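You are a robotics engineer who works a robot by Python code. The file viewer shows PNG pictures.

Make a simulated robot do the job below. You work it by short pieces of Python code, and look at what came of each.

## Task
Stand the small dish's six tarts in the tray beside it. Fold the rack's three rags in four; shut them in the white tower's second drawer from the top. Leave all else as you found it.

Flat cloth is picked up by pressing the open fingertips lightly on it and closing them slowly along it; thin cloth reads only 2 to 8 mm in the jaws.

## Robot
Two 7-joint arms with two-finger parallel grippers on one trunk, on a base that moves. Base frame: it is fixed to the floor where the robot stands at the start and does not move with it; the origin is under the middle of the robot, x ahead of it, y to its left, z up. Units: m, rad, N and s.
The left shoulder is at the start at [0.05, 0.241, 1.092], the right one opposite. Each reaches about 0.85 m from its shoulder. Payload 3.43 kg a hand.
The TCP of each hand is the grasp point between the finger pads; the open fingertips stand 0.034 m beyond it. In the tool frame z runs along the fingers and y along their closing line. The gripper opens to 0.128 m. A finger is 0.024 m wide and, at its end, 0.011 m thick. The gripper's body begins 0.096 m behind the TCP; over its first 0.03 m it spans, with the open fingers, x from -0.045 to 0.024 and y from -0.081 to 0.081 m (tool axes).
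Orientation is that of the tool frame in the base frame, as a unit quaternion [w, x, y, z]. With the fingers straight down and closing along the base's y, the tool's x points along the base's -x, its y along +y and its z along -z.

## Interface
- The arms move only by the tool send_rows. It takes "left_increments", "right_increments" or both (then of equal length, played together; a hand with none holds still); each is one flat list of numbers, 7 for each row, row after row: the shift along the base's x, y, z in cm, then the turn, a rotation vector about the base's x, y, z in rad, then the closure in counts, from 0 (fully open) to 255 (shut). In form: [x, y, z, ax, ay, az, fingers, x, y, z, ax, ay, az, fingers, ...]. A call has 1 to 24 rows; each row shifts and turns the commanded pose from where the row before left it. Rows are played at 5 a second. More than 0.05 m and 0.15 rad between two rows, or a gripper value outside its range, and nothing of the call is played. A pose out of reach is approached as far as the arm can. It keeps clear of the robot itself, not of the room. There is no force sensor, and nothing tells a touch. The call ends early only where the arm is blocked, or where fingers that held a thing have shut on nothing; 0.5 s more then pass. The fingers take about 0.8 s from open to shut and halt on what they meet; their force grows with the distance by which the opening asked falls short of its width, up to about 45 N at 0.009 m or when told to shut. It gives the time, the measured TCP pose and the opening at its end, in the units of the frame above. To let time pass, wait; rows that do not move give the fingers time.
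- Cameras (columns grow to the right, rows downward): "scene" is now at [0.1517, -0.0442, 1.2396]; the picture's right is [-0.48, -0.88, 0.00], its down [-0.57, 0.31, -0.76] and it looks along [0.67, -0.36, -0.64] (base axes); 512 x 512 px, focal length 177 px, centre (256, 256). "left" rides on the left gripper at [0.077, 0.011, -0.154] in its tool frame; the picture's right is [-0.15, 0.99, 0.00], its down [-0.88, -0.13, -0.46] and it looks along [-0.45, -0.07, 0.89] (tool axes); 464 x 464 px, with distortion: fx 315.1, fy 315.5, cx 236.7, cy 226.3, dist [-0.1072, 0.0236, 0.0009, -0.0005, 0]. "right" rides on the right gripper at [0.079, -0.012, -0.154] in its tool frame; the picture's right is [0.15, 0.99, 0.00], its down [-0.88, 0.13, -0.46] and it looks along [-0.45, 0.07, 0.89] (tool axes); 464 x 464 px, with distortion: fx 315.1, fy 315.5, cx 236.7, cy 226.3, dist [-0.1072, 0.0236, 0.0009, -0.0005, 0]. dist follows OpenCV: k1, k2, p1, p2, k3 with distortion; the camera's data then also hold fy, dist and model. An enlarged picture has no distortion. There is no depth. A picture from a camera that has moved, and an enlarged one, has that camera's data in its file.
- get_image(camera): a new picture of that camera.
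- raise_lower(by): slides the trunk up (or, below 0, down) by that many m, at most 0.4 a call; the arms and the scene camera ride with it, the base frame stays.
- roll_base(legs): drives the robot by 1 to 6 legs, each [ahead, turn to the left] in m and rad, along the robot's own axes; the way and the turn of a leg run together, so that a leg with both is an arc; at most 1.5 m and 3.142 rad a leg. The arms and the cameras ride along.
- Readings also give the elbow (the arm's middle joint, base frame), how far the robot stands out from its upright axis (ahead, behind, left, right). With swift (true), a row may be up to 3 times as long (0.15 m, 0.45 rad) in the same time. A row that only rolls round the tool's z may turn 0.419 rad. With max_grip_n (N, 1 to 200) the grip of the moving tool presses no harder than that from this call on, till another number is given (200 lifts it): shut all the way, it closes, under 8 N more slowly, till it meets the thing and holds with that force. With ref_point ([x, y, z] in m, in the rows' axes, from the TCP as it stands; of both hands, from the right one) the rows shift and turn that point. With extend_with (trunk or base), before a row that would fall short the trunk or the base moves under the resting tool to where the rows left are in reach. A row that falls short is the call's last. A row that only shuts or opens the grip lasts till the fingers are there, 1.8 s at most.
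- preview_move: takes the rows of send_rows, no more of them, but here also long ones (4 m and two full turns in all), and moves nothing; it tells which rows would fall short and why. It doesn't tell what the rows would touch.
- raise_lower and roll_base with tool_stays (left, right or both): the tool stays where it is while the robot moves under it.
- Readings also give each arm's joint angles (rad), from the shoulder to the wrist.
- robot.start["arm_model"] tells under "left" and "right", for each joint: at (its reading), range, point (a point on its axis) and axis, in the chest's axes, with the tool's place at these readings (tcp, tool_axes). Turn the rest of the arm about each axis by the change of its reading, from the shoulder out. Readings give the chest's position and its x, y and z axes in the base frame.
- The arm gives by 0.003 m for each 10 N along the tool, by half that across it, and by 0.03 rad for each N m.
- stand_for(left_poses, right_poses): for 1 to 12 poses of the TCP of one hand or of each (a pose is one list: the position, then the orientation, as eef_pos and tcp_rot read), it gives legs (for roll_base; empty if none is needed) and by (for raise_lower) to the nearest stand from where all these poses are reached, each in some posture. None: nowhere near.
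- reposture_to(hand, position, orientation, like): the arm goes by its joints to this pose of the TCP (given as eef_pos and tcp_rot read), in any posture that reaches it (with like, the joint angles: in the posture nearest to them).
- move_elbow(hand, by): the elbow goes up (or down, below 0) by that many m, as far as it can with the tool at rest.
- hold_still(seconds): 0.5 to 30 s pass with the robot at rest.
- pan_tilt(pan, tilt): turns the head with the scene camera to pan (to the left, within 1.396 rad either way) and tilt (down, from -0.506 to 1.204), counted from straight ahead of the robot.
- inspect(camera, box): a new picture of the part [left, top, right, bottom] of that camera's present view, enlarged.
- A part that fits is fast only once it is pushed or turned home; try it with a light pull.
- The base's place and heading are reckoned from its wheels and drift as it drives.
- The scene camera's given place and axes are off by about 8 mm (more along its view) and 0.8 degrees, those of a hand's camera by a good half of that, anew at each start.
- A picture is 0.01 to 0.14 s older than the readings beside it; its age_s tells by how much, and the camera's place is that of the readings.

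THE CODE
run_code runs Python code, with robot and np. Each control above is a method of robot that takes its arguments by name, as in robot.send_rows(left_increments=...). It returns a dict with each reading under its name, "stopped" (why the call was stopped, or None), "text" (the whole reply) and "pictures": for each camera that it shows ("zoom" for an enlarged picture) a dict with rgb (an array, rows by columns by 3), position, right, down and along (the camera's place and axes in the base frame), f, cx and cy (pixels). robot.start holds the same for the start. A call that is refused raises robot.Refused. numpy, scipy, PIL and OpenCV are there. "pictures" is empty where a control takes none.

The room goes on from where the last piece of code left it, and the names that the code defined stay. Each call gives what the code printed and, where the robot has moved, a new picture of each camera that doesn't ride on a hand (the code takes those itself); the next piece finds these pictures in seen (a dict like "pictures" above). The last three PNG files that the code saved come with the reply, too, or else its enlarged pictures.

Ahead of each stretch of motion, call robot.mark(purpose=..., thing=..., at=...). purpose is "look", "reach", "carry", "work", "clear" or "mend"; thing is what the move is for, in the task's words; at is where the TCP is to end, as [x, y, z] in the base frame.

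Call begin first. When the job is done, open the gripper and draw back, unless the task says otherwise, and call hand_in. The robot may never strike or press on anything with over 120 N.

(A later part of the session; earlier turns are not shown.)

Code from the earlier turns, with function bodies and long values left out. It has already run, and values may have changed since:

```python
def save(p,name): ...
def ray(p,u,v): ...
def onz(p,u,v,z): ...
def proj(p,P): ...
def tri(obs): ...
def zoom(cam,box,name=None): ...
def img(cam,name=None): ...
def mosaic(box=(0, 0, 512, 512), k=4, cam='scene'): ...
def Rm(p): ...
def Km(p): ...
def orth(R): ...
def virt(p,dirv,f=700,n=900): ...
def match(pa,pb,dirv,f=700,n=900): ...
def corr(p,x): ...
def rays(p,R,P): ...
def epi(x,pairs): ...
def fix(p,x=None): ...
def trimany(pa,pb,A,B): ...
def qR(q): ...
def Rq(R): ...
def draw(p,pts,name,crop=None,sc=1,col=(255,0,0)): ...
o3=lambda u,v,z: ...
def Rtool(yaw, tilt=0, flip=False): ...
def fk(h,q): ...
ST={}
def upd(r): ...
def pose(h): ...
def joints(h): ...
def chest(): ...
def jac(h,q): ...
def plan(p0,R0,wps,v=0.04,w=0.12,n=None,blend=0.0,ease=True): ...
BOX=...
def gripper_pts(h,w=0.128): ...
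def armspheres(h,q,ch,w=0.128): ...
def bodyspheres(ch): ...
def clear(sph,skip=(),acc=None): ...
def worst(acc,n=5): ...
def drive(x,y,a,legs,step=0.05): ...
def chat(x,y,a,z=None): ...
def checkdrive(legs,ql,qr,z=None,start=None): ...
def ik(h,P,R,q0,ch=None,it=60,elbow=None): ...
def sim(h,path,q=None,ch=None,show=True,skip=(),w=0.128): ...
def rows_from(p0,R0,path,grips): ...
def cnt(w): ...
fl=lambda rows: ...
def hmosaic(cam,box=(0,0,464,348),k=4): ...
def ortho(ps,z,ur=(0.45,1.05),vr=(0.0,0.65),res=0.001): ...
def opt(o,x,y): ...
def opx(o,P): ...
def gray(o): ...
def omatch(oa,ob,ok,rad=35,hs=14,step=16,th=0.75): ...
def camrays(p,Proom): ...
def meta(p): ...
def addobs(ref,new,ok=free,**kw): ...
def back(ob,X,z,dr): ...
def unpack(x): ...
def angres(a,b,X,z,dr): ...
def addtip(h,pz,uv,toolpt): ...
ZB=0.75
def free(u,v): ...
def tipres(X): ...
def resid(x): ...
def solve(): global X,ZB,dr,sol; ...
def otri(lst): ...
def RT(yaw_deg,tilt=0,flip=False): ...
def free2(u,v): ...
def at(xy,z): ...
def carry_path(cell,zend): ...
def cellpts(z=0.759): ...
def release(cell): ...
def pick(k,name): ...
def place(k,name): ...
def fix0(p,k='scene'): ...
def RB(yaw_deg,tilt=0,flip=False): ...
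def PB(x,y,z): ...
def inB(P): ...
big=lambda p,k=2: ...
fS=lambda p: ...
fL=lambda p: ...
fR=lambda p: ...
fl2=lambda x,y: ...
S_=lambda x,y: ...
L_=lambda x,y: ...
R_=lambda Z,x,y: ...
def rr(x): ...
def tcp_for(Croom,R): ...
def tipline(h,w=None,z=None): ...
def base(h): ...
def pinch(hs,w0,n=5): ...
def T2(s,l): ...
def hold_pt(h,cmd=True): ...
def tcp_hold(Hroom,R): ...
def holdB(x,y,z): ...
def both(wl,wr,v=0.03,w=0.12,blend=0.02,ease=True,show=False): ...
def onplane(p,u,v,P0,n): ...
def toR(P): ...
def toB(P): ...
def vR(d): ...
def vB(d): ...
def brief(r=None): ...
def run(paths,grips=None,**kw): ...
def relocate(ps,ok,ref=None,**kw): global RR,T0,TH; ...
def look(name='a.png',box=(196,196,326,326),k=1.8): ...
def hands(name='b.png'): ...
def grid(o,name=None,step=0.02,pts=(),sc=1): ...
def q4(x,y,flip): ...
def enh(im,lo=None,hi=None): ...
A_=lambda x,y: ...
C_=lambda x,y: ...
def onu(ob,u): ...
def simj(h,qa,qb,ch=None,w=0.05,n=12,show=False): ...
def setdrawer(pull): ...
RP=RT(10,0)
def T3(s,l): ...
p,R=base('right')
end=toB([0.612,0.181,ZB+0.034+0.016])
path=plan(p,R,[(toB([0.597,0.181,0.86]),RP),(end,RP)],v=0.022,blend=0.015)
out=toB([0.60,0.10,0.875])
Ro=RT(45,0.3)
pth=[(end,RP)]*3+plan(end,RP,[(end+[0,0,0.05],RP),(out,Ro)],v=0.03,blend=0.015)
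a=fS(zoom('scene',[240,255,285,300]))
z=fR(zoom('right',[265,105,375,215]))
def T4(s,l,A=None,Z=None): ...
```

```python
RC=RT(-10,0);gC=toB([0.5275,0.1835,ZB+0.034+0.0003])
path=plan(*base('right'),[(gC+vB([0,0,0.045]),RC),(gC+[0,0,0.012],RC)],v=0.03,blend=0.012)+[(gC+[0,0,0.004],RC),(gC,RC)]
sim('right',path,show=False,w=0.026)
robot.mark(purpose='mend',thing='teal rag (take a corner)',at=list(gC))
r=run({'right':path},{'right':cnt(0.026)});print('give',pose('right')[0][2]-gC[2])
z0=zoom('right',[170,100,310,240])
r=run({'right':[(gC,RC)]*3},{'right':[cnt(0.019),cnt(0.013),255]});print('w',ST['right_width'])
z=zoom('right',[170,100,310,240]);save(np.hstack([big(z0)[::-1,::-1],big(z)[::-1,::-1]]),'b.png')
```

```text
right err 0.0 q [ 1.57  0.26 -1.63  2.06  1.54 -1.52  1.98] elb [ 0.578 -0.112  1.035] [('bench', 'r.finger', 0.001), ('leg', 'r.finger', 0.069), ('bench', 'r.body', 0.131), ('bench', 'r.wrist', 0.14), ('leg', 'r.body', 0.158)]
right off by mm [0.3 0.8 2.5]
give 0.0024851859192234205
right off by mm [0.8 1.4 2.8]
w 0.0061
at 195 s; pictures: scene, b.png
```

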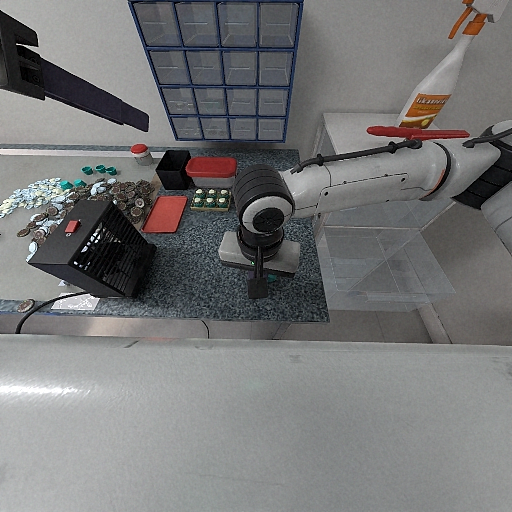

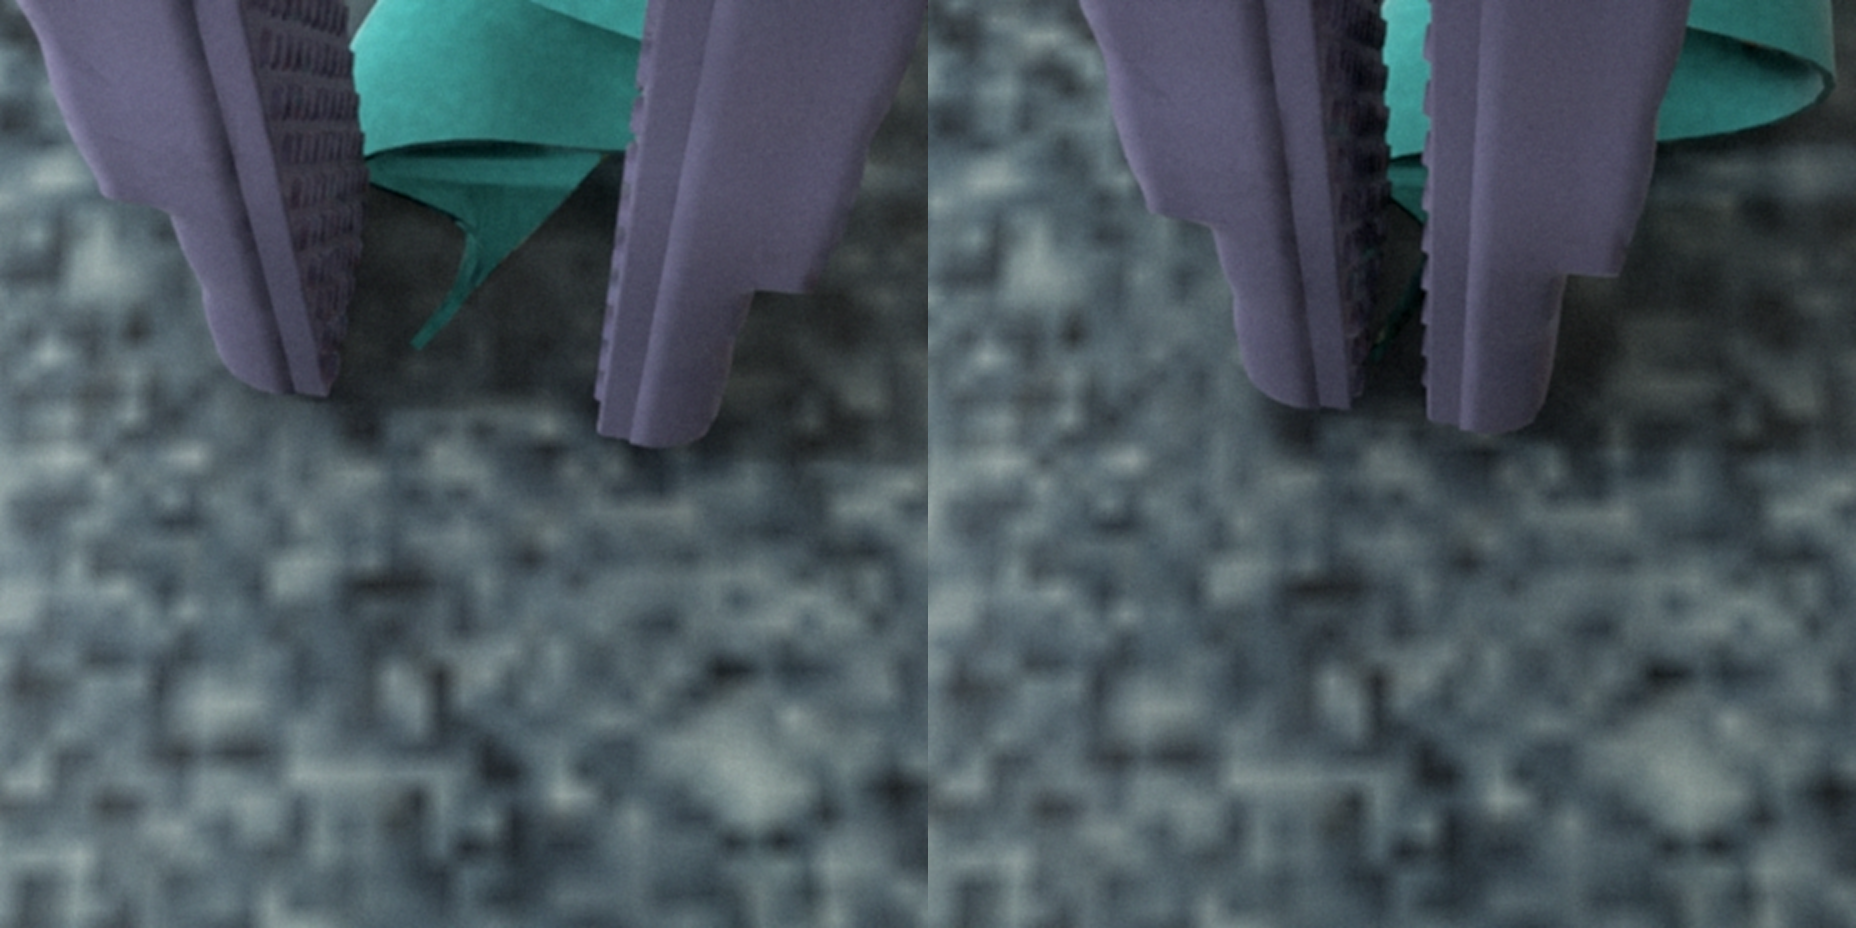

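```python
r=run({'right':[(gC+[0,0,0.003],RC)]*2});print('w',ST['right_width'],r['time'],toR(pose('right')[0]))
z=zoom('right',[170,100,310,240]);save(big(z)[::-1,::-1],'b.png');print(r['text'])
```

```text
w 0.0 196.1 [0.5281 0.1835 0.7853]
time: 196.1
left_eef_pos: [0.7612, 0.1614, 1.06]
left_tcp_rot: [0.405, 0.334, 0.836, -0.161]
left_width: 0.0423
left_joint angles: [1.393, 1.121, -0.639, 2.286, 1.442, -1.506, 0.667]
left_elbow: [0.62, 0.529, 1.026]
right_eef_pos: [0.5585, -0.0002, 0.7853]
right_tcp_rot: [0.001, 0.247, 0.969, -0.001]
right_width: 0.0
right_joint angles: [1.578, 0.262, -1.625, 2.061, 1.55, -1.522, 1.976]
right_elbow: [0.51, -0.296, 1.037]
right joints allow a turn about the tool's z of: [1.047, -4.887]
trunk travel left (down, up): [-0.207, 0.194]
robot x, y, heading: [0.2713, 0.1034, -0.327]
stands out: [0.49, 0.28, 0.59, 0.36]
chest position: [0.27, 0.1032, 1.0358]
chest axes: [[0.948, -0.3183, 0.0001], [0.3183, 0.948, 0.0], [-0.0001, 0.0, 1.0]]
head pan, tilt: [0.002, 1.0]
at 196 s; pictures: scene, b.png
```

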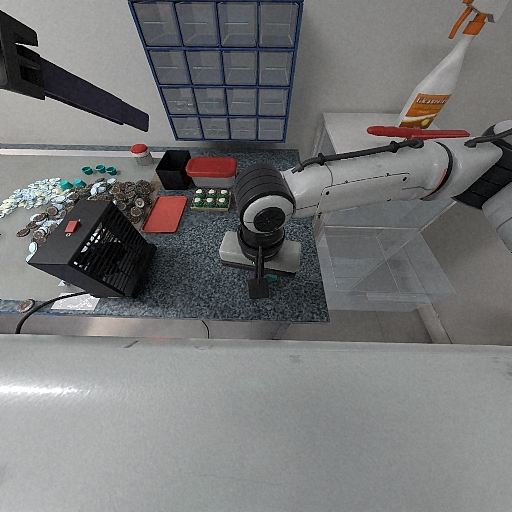

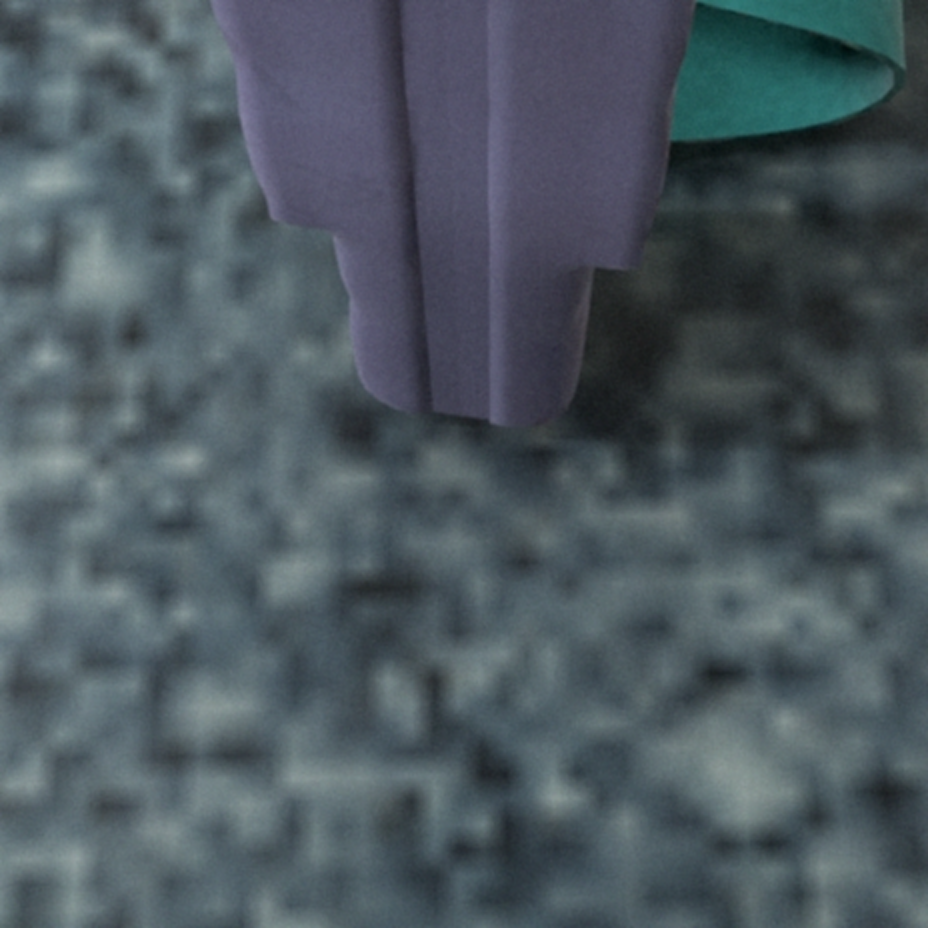

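```python
ZB_T=0.7502
p,R=base('right');R2=RT(10,0.12)
r=run({'right':plan(p,R,[(p+vB([-0.003,0,0.045]),R2)],v=0.015)});print('w',ST['right_width'])
z=zoom('right',[120,60,360,300]);save(big(z)[::-1,::-1],'b.png');a=look(box=(205,220,325,340))
```

```text
w 0.0
at 198 s; pictures: scene, b.png, a.png
```

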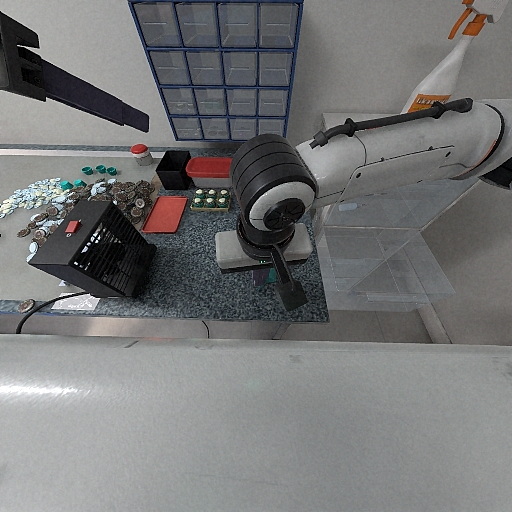

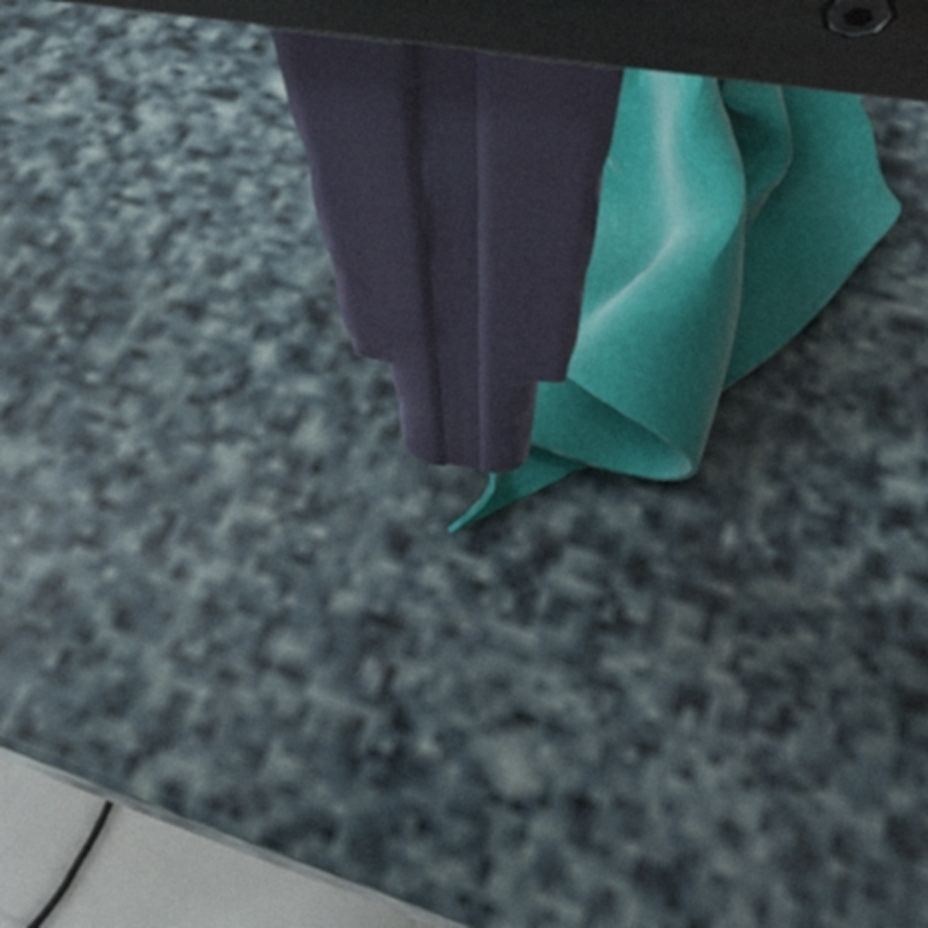

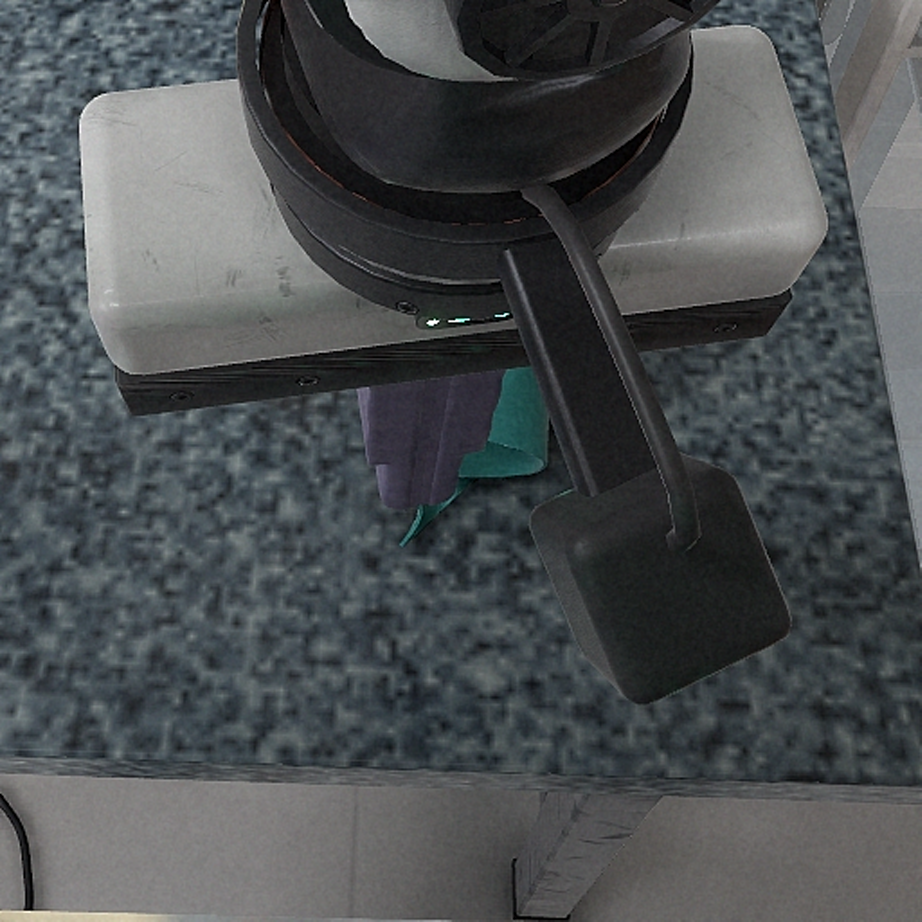

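```python
RC=RT(-12,0);zt=ZB_T+0.034+0.0006
g0=toB([0.523,0.1845,zt+0.001]);gC=toB([0.534,0.1825,zt])
path=plan(*base('right'),[(g0+[0,0,0.012],RC),(g0,RC),(gC,RC)],v=0.014,blend=0.004)
robot.mark(purpose='mend',thing='teal rag (take a corner)',at=list(gC))
r=run({'right':path},{'right':cnt(0.026)});print('give',pose('right')[0][2]-gC[2])
z0=zoom('right',[170,100,310,240])
r=run({'right':[(gC,RC)]},{'right':255},max_grip_n=7);print('w',ST['right_width'],r['time'])
z=zoom('right',[170,100,310,240]);save(np.hstack([big(z0)[::-1,::-1],big(z)[::-1,::-1]]),'b.png')
```

```text
give 0.00010000000000010001
w 0.0026 201.7
at 202 s; pictures: scene, b.png
```

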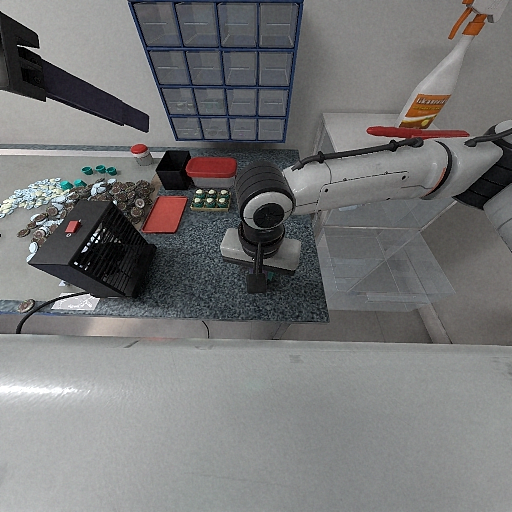

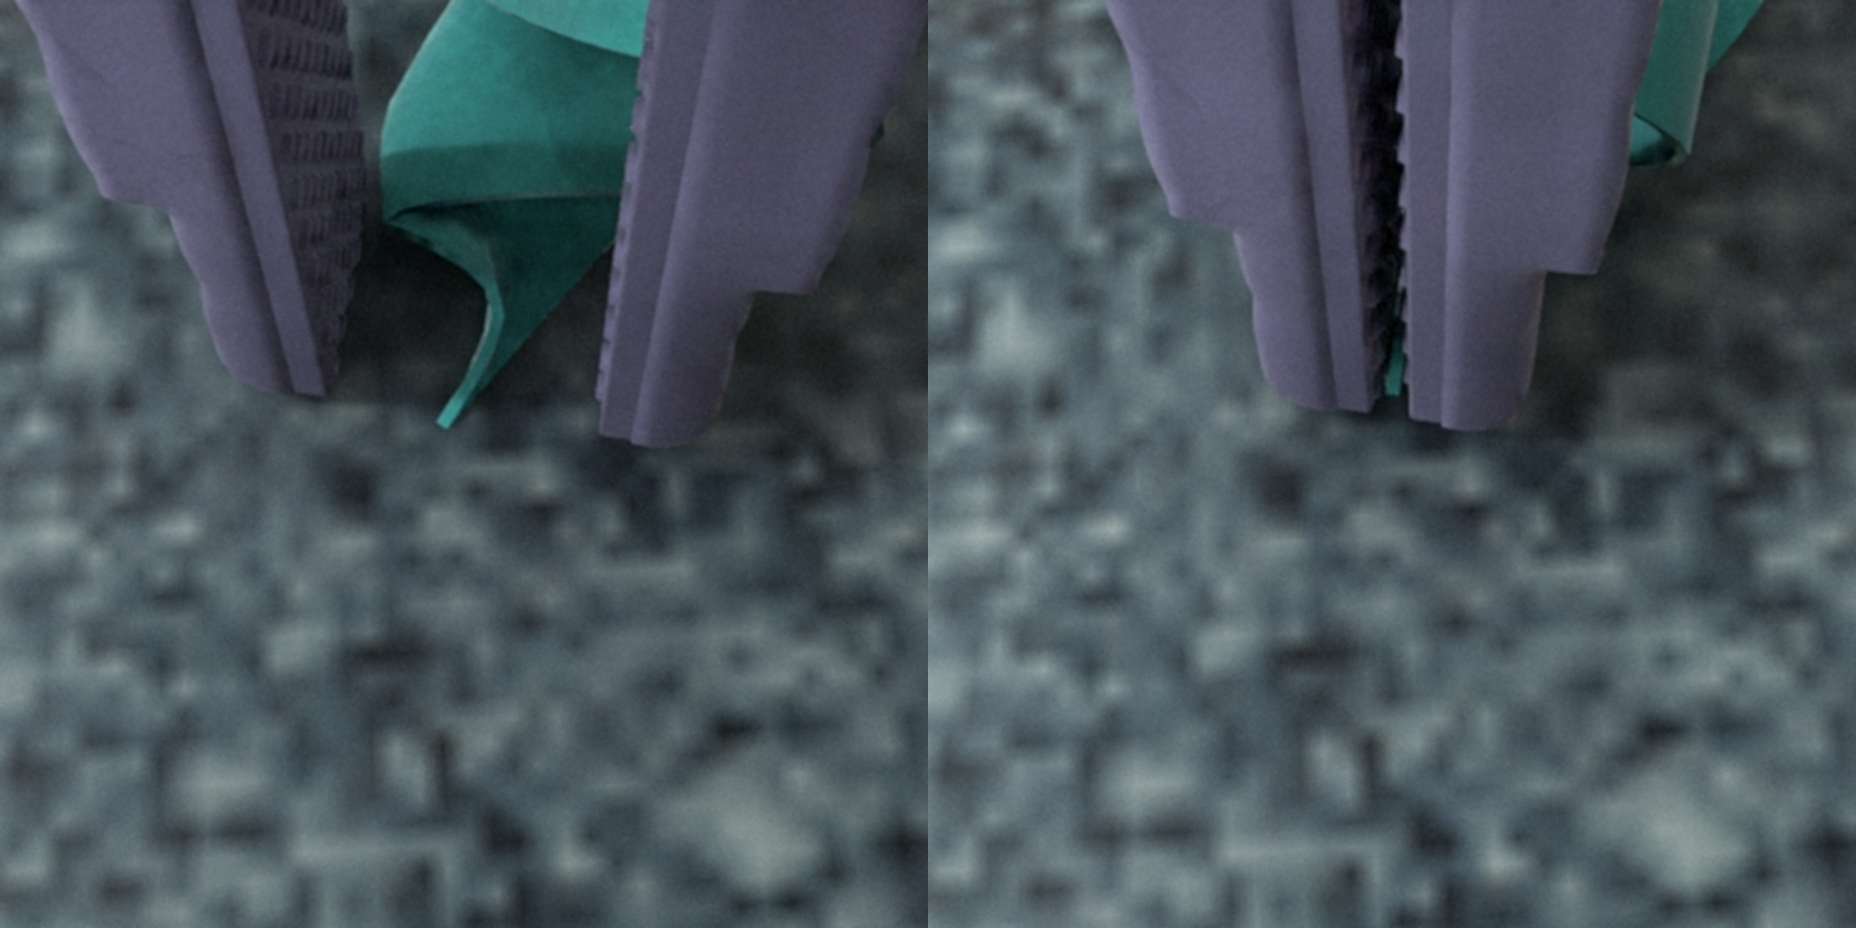

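```python
p,R=base('right');Rh=RT(70,np.radians(55))
path=plan(p,R,[(p+vB([0.005,0,0.07]),RT(5,0.1)),(tcp_hold([0.60,0.15,0.98],RT(45,0.55)),RT(45,0.55)),(tcp_hold([0.655,0.12,1.12],Rh),Rh)],v=0.03,blend=0.03)
qr=sim('right',path,w=0.003)
print(np.linalg.norm(path[-1][0]-pose('left')[0]))
checkdrive([[-0.13,0]],joints('left'),qr)
```

```text
0 tcp [0.535 0.182 0.798] elb [ 0.578 -0.114  1.046] wr [0.53  0.183 1.034] [ 1.6   0.27 -1.61  2.06  1.57 -1.53  1.95] 0.0
1 tcp [0.537 0.182 0.824] elb [ 0.577 -0.114  1.063] wr [0.524 0.182 1.059] [ 1.66  0.27 -1.57  2.08  1.6  -1.57  1.86] 0.0
2 tcp [0.539 0.182 0.849] elb [ 0.575 -0.115  1.078] wr [0.517 0.18  1.084] [ 1.7   0.27 -1.52  2.09  1.63 -1.6   1.76] 0.0
3 tcp [0.545 0.178 0.872] elb [ 0.571 -0.126  1.09 ] wr [0.511 0.169 1.106] [ 1.74  0.31 -1.48  2.12  1.64 -1.61  1.67] 0.0
4 tcp [0.553 0.173 0.894] elb [ 0.565 -0.141  1.099] wr [0.507 0.153 1.125] [ 1.77  0.36 -1.43  2.16  1.63 -1.61  1.56] 0.0
5 tcp [0.561 0.167 0.916] elb [ 0.558 -0.157  1.106] wr [0.503 0.136 1.143] [ 1.8   0.41 -1.38  2.18  1.63 -1.6   1.44] 0.0
6 tcp [0.568 0.162 0.938] elb [ 0.55  -0.174  1.11 ] wr [0.502 0.119 1.161] [ 1.82  0.47 -1.33  2.2   1.63 -1.59  1.32] 0.0
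7 tcp [0.576 0.156 0.96 ] elb [ 0.541 -0.19   1.113] wr [0.501 0.101 1.177] [ 1.83  0.53 -1.28  2.21  1.64 -1.58  1.18] 0.0
8 tcp [0.584 0.151 0.982] elb [ 0.533 -0.206  1.113] wr [0.502 0.082 1.193] [ 1.83  0.58 -1.23  2.22  1.65 -1.56  1.04] 0.0
9 tcp [0.592 0.145 1.005] elb [ 0.524 -0.221  1.111] wr [0.506 0.062 1.208] [ 1.83  0.64 -1.17  2.21  1.67 -1.53  0.89] 0.0
10 tcp [0.601 0.138 1.029] elb [ 0.512 -0.239  1.104] wr [0.514 0.037 1.223] [ 1.81  0.71 -1.11  2.18  1.7  -1.49  0.73] 0.0
11 tcp [0.612 0.13  1.055] elb [ 0.501 -0.256  1.096] wr [0.525 0.009 1.238] [ 1.78  0.77 -1.04  2.14  1.75 -1.44  0.56] 0.0
12 tcp [0.622 0.122 1.081] elb [ 0.493 -0.267  1.088] wr [ 0.539 -0.019  1.251] [ 1.75  0.82 -0.98  2.08  1.81 -1.4   0.4 ] 0.0
13 tcp [0.632 0.113 1.106] elb [ 0.487 -0.274  1.081] wr [ 0.555 -0.045  1.264] [ 1.72  0.85 -0.92  2.01  1.87 -1.37  0.23] 0.0
14 tcp [0.643 0.105 1.132] elb [ 0.486 -0.276  1.075] wr [ 0.572 -0.069  1.275] [ 1.69  0.86 -0.86  1.92  1.94 -1.35  0.07] 0.0
15 tcp [0.648 0.101 1.145] elb [ 0.487 -0.276  1.073] wr [ 0.582 -0.081  1.281] [ 1.68  0.86 -0.84  1.87  1.98 -1.35 -0.01] 0.0
right err 0.0 q [ 1.68  0.86 -0.84  1.87  1.98 -1.35 -0.01] elb [ 0.487 -0.276  1.073] [('bench', 'r.finger', 0.017), ('leg', 'r.finger', 0.085), ('post', 'r.fore', 0.138), ('post', 'r.upper', 0.138), ('shelf', 'r.fore', 0.142)]
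0.3135647860637619
end [0.0928 0.1879] 0.19395061147253678 [('leg', 'knee', 0.062), ('post', 'r.fore', 0.089), ('post', 'r.upper', 0.089), ('shelf', 'r.fore', 0.094), ('shelf', 'r.upper', 0.094)]
at 202 s; pictures: none, as the robot has not moved
```

```python
import inspect as _ins
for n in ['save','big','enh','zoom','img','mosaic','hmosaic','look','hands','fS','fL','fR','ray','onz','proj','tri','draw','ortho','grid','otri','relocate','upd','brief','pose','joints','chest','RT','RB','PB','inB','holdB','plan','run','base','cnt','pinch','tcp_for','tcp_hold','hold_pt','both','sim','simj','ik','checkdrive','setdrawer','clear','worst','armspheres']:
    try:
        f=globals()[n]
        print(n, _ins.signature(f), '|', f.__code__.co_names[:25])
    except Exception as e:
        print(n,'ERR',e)
print(BOX)
brief()
```

```text
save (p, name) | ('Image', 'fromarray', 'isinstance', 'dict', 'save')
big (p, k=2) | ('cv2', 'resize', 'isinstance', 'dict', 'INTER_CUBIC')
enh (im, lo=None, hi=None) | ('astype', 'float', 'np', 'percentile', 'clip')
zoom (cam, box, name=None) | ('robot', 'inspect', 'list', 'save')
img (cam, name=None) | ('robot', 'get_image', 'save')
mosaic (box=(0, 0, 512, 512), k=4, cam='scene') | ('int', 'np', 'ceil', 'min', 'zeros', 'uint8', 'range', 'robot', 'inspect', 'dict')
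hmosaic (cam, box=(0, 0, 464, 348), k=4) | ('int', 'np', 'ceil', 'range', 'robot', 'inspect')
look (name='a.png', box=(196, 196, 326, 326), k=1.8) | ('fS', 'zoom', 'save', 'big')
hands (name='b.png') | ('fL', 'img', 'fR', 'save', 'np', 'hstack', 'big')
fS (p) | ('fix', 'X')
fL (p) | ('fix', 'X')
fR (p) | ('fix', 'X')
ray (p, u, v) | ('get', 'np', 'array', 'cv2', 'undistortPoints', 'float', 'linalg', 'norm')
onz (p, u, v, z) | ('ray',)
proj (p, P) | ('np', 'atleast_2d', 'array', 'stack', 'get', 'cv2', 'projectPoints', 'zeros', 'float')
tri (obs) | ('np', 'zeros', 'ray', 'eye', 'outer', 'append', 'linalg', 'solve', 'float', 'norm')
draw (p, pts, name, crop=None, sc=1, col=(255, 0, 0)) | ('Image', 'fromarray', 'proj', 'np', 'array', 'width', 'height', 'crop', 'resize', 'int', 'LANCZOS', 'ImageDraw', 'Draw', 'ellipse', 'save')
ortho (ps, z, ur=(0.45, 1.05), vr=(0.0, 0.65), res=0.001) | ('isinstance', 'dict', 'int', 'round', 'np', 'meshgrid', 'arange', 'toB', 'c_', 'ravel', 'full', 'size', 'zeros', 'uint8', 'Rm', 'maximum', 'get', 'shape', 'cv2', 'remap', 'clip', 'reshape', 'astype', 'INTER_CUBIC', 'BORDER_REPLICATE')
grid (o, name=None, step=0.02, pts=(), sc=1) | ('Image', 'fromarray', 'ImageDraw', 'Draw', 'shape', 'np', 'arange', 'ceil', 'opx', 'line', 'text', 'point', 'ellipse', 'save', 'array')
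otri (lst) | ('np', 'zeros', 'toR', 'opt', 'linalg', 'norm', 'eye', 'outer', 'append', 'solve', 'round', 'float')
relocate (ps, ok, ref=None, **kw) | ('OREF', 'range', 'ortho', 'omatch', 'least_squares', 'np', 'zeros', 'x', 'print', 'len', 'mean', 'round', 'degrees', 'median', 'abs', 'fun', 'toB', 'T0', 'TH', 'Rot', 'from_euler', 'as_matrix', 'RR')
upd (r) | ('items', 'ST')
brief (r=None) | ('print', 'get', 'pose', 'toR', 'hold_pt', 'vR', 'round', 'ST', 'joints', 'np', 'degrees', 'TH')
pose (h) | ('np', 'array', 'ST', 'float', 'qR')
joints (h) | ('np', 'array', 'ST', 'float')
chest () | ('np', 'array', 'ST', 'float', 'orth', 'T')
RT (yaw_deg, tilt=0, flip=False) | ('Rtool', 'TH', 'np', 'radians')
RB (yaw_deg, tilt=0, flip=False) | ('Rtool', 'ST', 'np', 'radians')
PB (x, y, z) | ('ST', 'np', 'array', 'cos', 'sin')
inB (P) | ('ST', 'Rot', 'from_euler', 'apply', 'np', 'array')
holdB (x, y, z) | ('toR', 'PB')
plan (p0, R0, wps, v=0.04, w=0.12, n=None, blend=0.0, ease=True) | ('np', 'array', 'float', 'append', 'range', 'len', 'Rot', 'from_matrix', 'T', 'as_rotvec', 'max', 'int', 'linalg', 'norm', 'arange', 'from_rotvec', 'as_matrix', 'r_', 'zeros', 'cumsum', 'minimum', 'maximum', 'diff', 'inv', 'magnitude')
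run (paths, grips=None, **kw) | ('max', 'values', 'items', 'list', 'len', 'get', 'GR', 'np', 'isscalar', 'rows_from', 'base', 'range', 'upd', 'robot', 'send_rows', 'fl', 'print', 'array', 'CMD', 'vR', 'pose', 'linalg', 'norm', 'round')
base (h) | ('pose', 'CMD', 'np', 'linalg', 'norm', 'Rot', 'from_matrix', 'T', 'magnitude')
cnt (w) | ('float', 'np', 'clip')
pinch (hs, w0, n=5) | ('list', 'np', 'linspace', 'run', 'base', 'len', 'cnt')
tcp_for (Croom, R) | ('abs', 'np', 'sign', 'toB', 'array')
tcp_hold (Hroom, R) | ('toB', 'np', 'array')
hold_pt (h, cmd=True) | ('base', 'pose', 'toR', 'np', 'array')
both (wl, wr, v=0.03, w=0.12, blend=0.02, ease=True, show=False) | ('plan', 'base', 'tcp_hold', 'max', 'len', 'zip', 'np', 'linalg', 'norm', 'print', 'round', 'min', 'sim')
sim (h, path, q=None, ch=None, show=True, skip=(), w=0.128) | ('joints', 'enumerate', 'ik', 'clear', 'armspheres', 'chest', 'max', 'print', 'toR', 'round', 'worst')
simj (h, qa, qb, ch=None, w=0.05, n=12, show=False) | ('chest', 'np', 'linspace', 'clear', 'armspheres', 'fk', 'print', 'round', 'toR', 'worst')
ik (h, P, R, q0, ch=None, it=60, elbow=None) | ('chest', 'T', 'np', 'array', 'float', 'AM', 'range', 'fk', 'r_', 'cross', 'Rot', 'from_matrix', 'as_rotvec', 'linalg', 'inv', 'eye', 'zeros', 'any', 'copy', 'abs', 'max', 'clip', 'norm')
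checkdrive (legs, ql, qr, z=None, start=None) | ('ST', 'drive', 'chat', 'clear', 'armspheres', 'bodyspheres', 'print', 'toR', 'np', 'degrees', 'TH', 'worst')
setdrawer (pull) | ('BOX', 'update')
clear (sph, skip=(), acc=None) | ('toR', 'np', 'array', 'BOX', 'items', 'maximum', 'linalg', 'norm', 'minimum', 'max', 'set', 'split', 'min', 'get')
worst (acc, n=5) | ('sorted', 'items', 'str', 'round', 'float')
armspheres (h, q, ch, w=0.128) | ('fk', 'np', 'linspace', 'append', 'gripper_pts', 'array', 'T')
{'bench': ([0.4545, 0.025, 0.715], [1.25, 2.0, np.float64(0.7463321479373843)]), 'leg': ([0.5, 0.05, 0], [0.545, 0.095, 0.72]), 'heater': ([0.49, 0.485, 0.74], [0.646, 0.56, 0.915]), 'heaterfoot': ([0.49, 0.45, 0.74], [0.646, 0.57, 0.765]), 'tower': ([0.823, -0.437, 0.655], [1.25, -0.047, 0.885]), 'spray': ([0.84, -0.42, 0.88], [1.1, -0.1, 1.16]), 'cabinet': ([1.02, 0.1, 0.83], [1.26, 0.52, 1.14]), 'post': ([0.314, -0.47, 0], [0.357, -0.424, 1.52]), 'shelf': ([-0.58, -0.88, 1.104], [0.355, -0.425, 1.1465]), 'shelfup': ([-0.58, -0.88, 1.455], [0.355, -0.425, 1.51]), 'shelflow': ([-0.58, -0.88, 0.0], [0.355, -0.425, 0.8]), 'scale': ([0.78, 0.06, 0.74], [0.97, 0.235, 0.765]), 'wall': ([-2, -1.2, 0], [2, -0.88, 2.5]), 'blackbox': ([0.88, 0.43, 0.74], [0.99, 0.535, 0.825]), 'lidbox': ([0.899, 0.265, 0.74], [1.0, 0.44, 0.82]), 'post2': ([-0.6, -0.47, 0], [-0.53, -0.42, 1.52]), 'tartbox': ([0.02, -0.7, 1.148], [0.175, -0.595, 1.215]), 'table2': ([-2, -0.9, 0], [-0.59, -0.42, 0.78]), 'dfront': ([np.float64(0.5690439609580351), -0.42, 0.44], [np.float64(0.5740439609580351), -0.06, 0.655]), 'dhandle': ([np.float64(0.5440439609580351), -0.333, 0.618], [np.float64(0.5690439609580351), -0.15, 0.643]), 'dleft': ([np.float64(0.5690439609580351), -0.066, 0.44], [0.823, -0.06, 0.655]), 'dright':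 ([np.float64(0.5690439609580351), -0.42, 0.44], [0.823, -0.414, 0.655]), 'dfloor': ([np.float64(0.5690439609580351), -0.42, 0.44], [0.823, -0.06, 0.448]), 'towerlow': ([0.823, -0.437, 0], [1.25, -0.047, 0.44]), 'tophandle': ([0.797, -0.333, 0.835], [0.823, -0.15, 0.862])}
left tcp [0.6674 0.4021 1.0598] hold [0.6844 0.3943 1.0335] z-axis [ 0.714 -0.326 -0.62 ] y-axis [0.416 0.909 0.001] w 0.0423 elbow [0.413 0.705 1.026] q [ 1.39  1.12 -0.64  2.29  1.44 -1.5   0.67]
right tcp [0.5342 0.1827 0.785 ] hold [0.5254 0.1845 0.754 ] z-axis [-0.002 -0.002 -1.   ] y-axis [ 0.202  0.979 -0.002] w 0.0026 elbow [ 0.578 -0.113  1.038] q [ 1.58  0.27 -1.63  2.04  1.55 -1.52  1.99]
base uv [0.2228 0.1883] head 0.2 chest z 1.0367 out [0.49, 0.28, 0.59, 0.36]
at 202 s; pictures: none, as the robot has not moved
```

```python
p=fS(mosaic(box=(128,128,384,384),k=4))
save(p if isinstance(p,dict) else p[0],'a.png') if isinstance(p,dict) else print(type(p),len(p))
hands('b.png')
save(big(img('scene'),2),'c.png')
print(len(path)); print(toR(path[-1][0]))
```

```text
16
[0.6481 0.101  1.1452]
at 202 s; pictures: a.png, b.png, c.png
```

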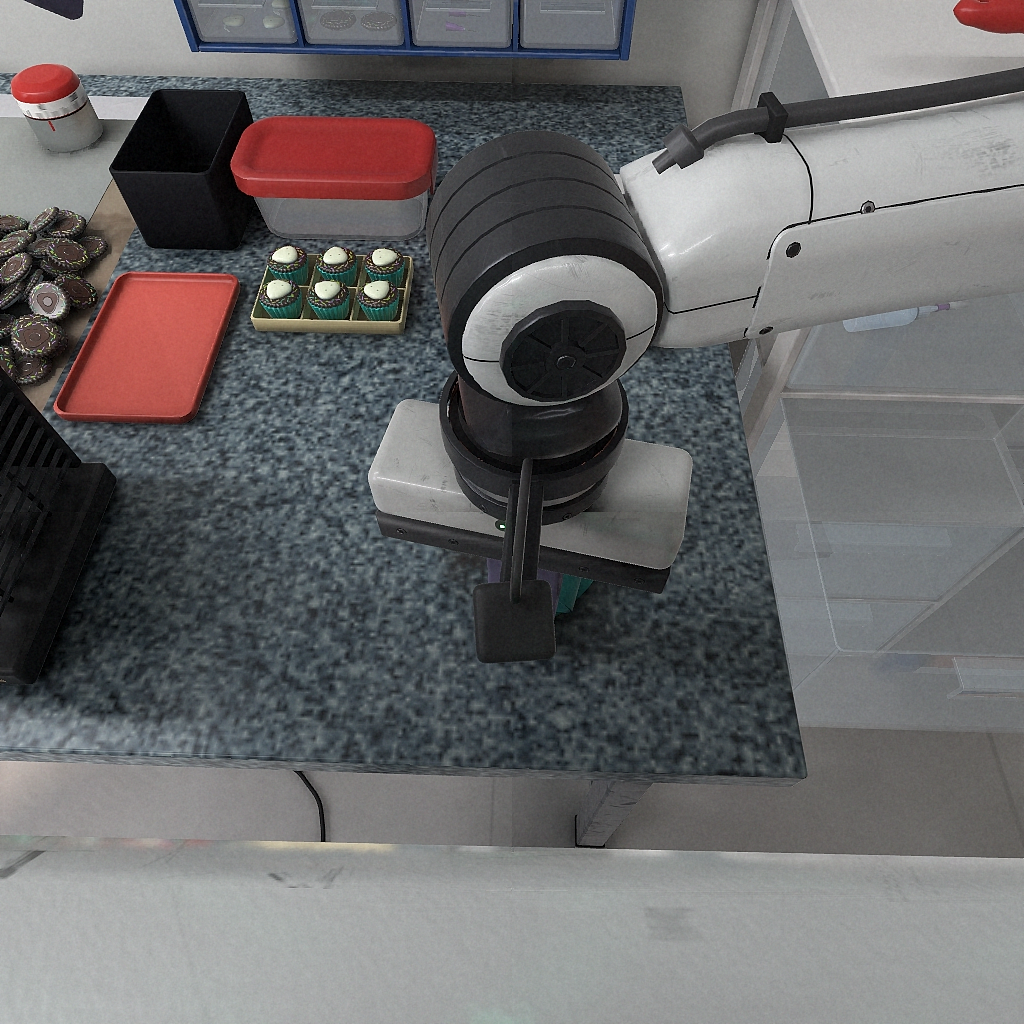

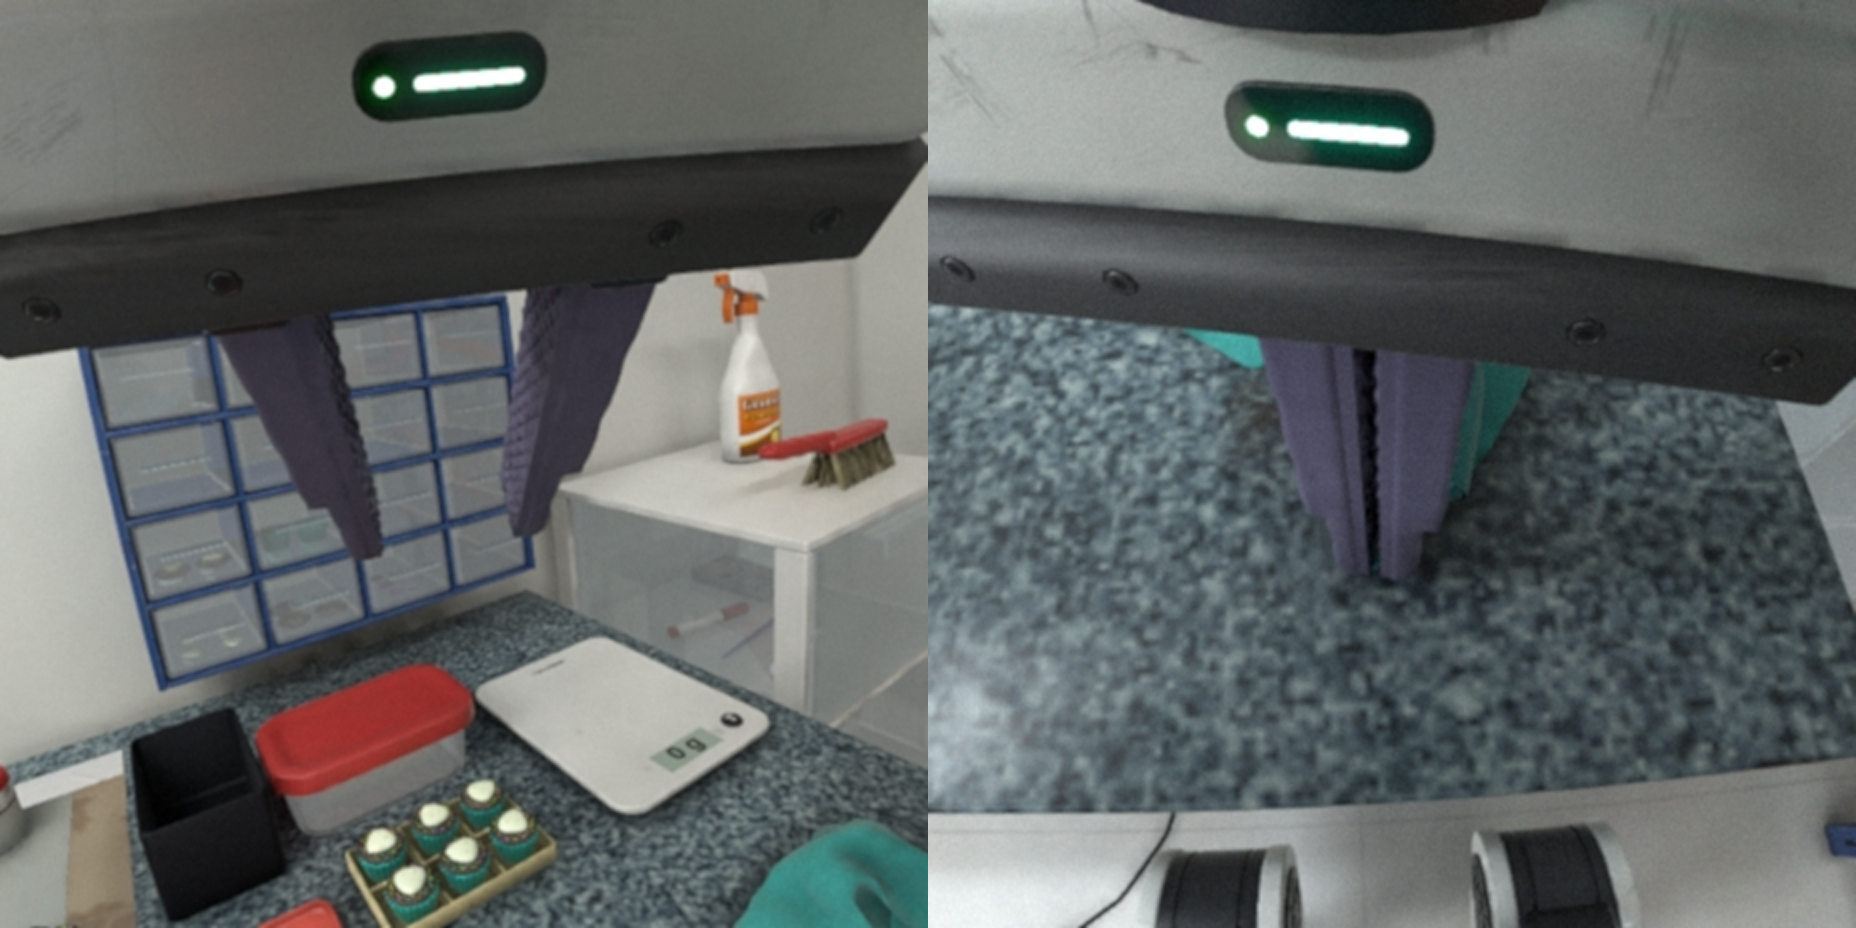

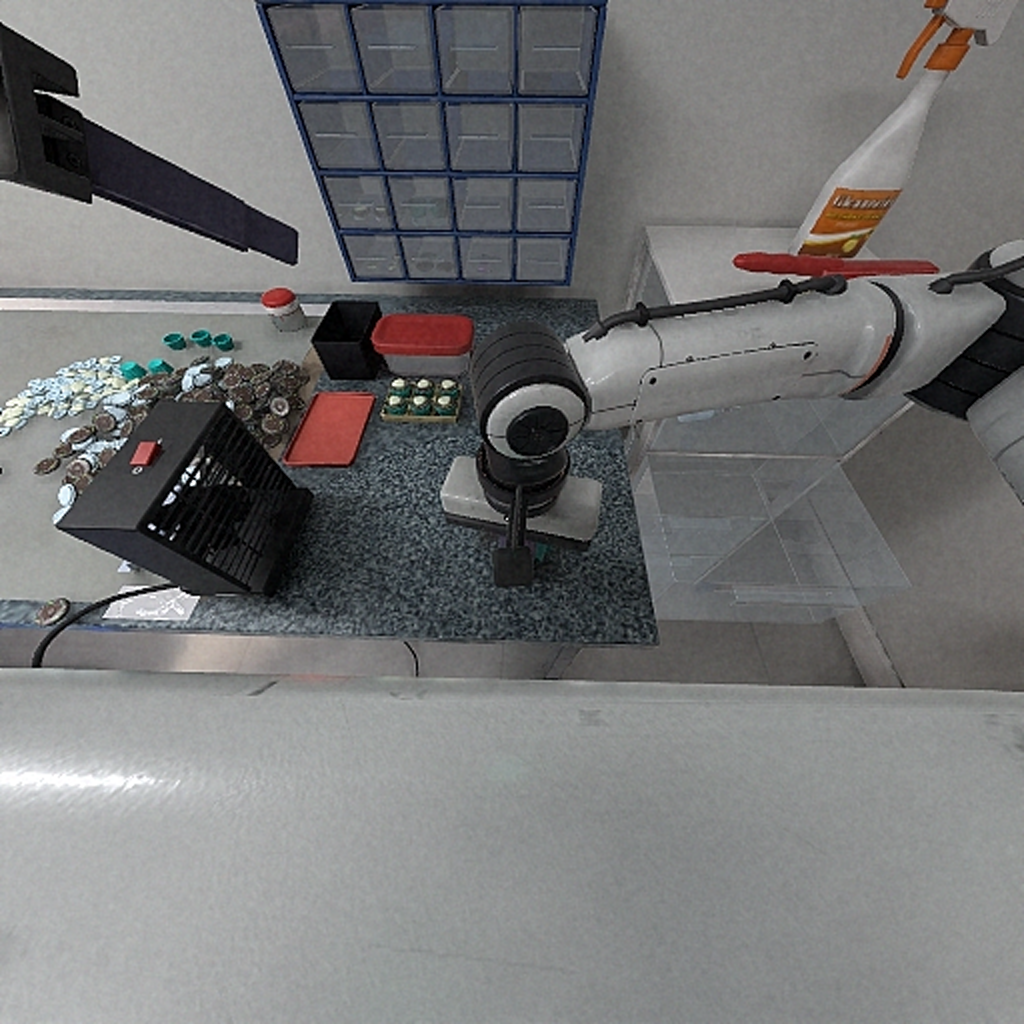

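```python
print(np.round([toR(p) for p,R in path],3))
robot.mark(purpose='mend',thing='teal rag',at=[float(x) for x in path[-1][0]])
r=run({'right':path},max_grip_n=12)
brief(r)
look('a.png',box=(150,100,406,356),k=1)
hands('b.png')
```

```text
[[0.535 0.182 0.798]
 [0.537 0.182 0.824]
 [0.539 0.182 0.849]
 [0.545 0.178 0.872]
 [0.553 0.173 0.894]
 [0.561 0.167 0.916]
 [0.568 0.162 0.938]
 [0.576 0.156 0.96 ]
 [0.584 0.151 0.982]
 [0.592 0.145 1.005]
 [0.601 0.138 1.029]
 [0.612 0.13  1.055]
 [0.622 0.122 1.081]
 [0.632 0.113 1.106]
 [0.643 0.105 1.132]
 [0.648 0.101 1.145]]
right off by mm [ 1.1 -0.1  0.7]
stopped: None  t 205.4
left tcp [0.6674 0.4022 1.0597] hold [0.6845 0.3945 1.0334] z-axis [ 0.714 -0.326 -0.62 ] y-axis [0.416 0.909 0.001] w 0.0423 elbow [0.415 0.704 1.026] q [ 1.39  1.12 -0.64  2.29  1.44 -1.51  0.67]
right tcp [0.6492 0.1009 1.1459] hold [0.6561 0.12   1.1208] z-axis [ 0.279  0.772 -0.57 ] y-axis [-0.94   0.34  -0.001] w 0.0027 elbow [ 0.489 -0.275  1.07 ] q [ 1.67  0.85 -0.82  1.86  1.97 -1.36 -0.02]
base uv [0.2228 0.1883] head 0.2 chest z 1.0358 out [0.49, 0.28, 0.59, 0.54]
at 206 s; pictures: scene, a.png, b.png
```

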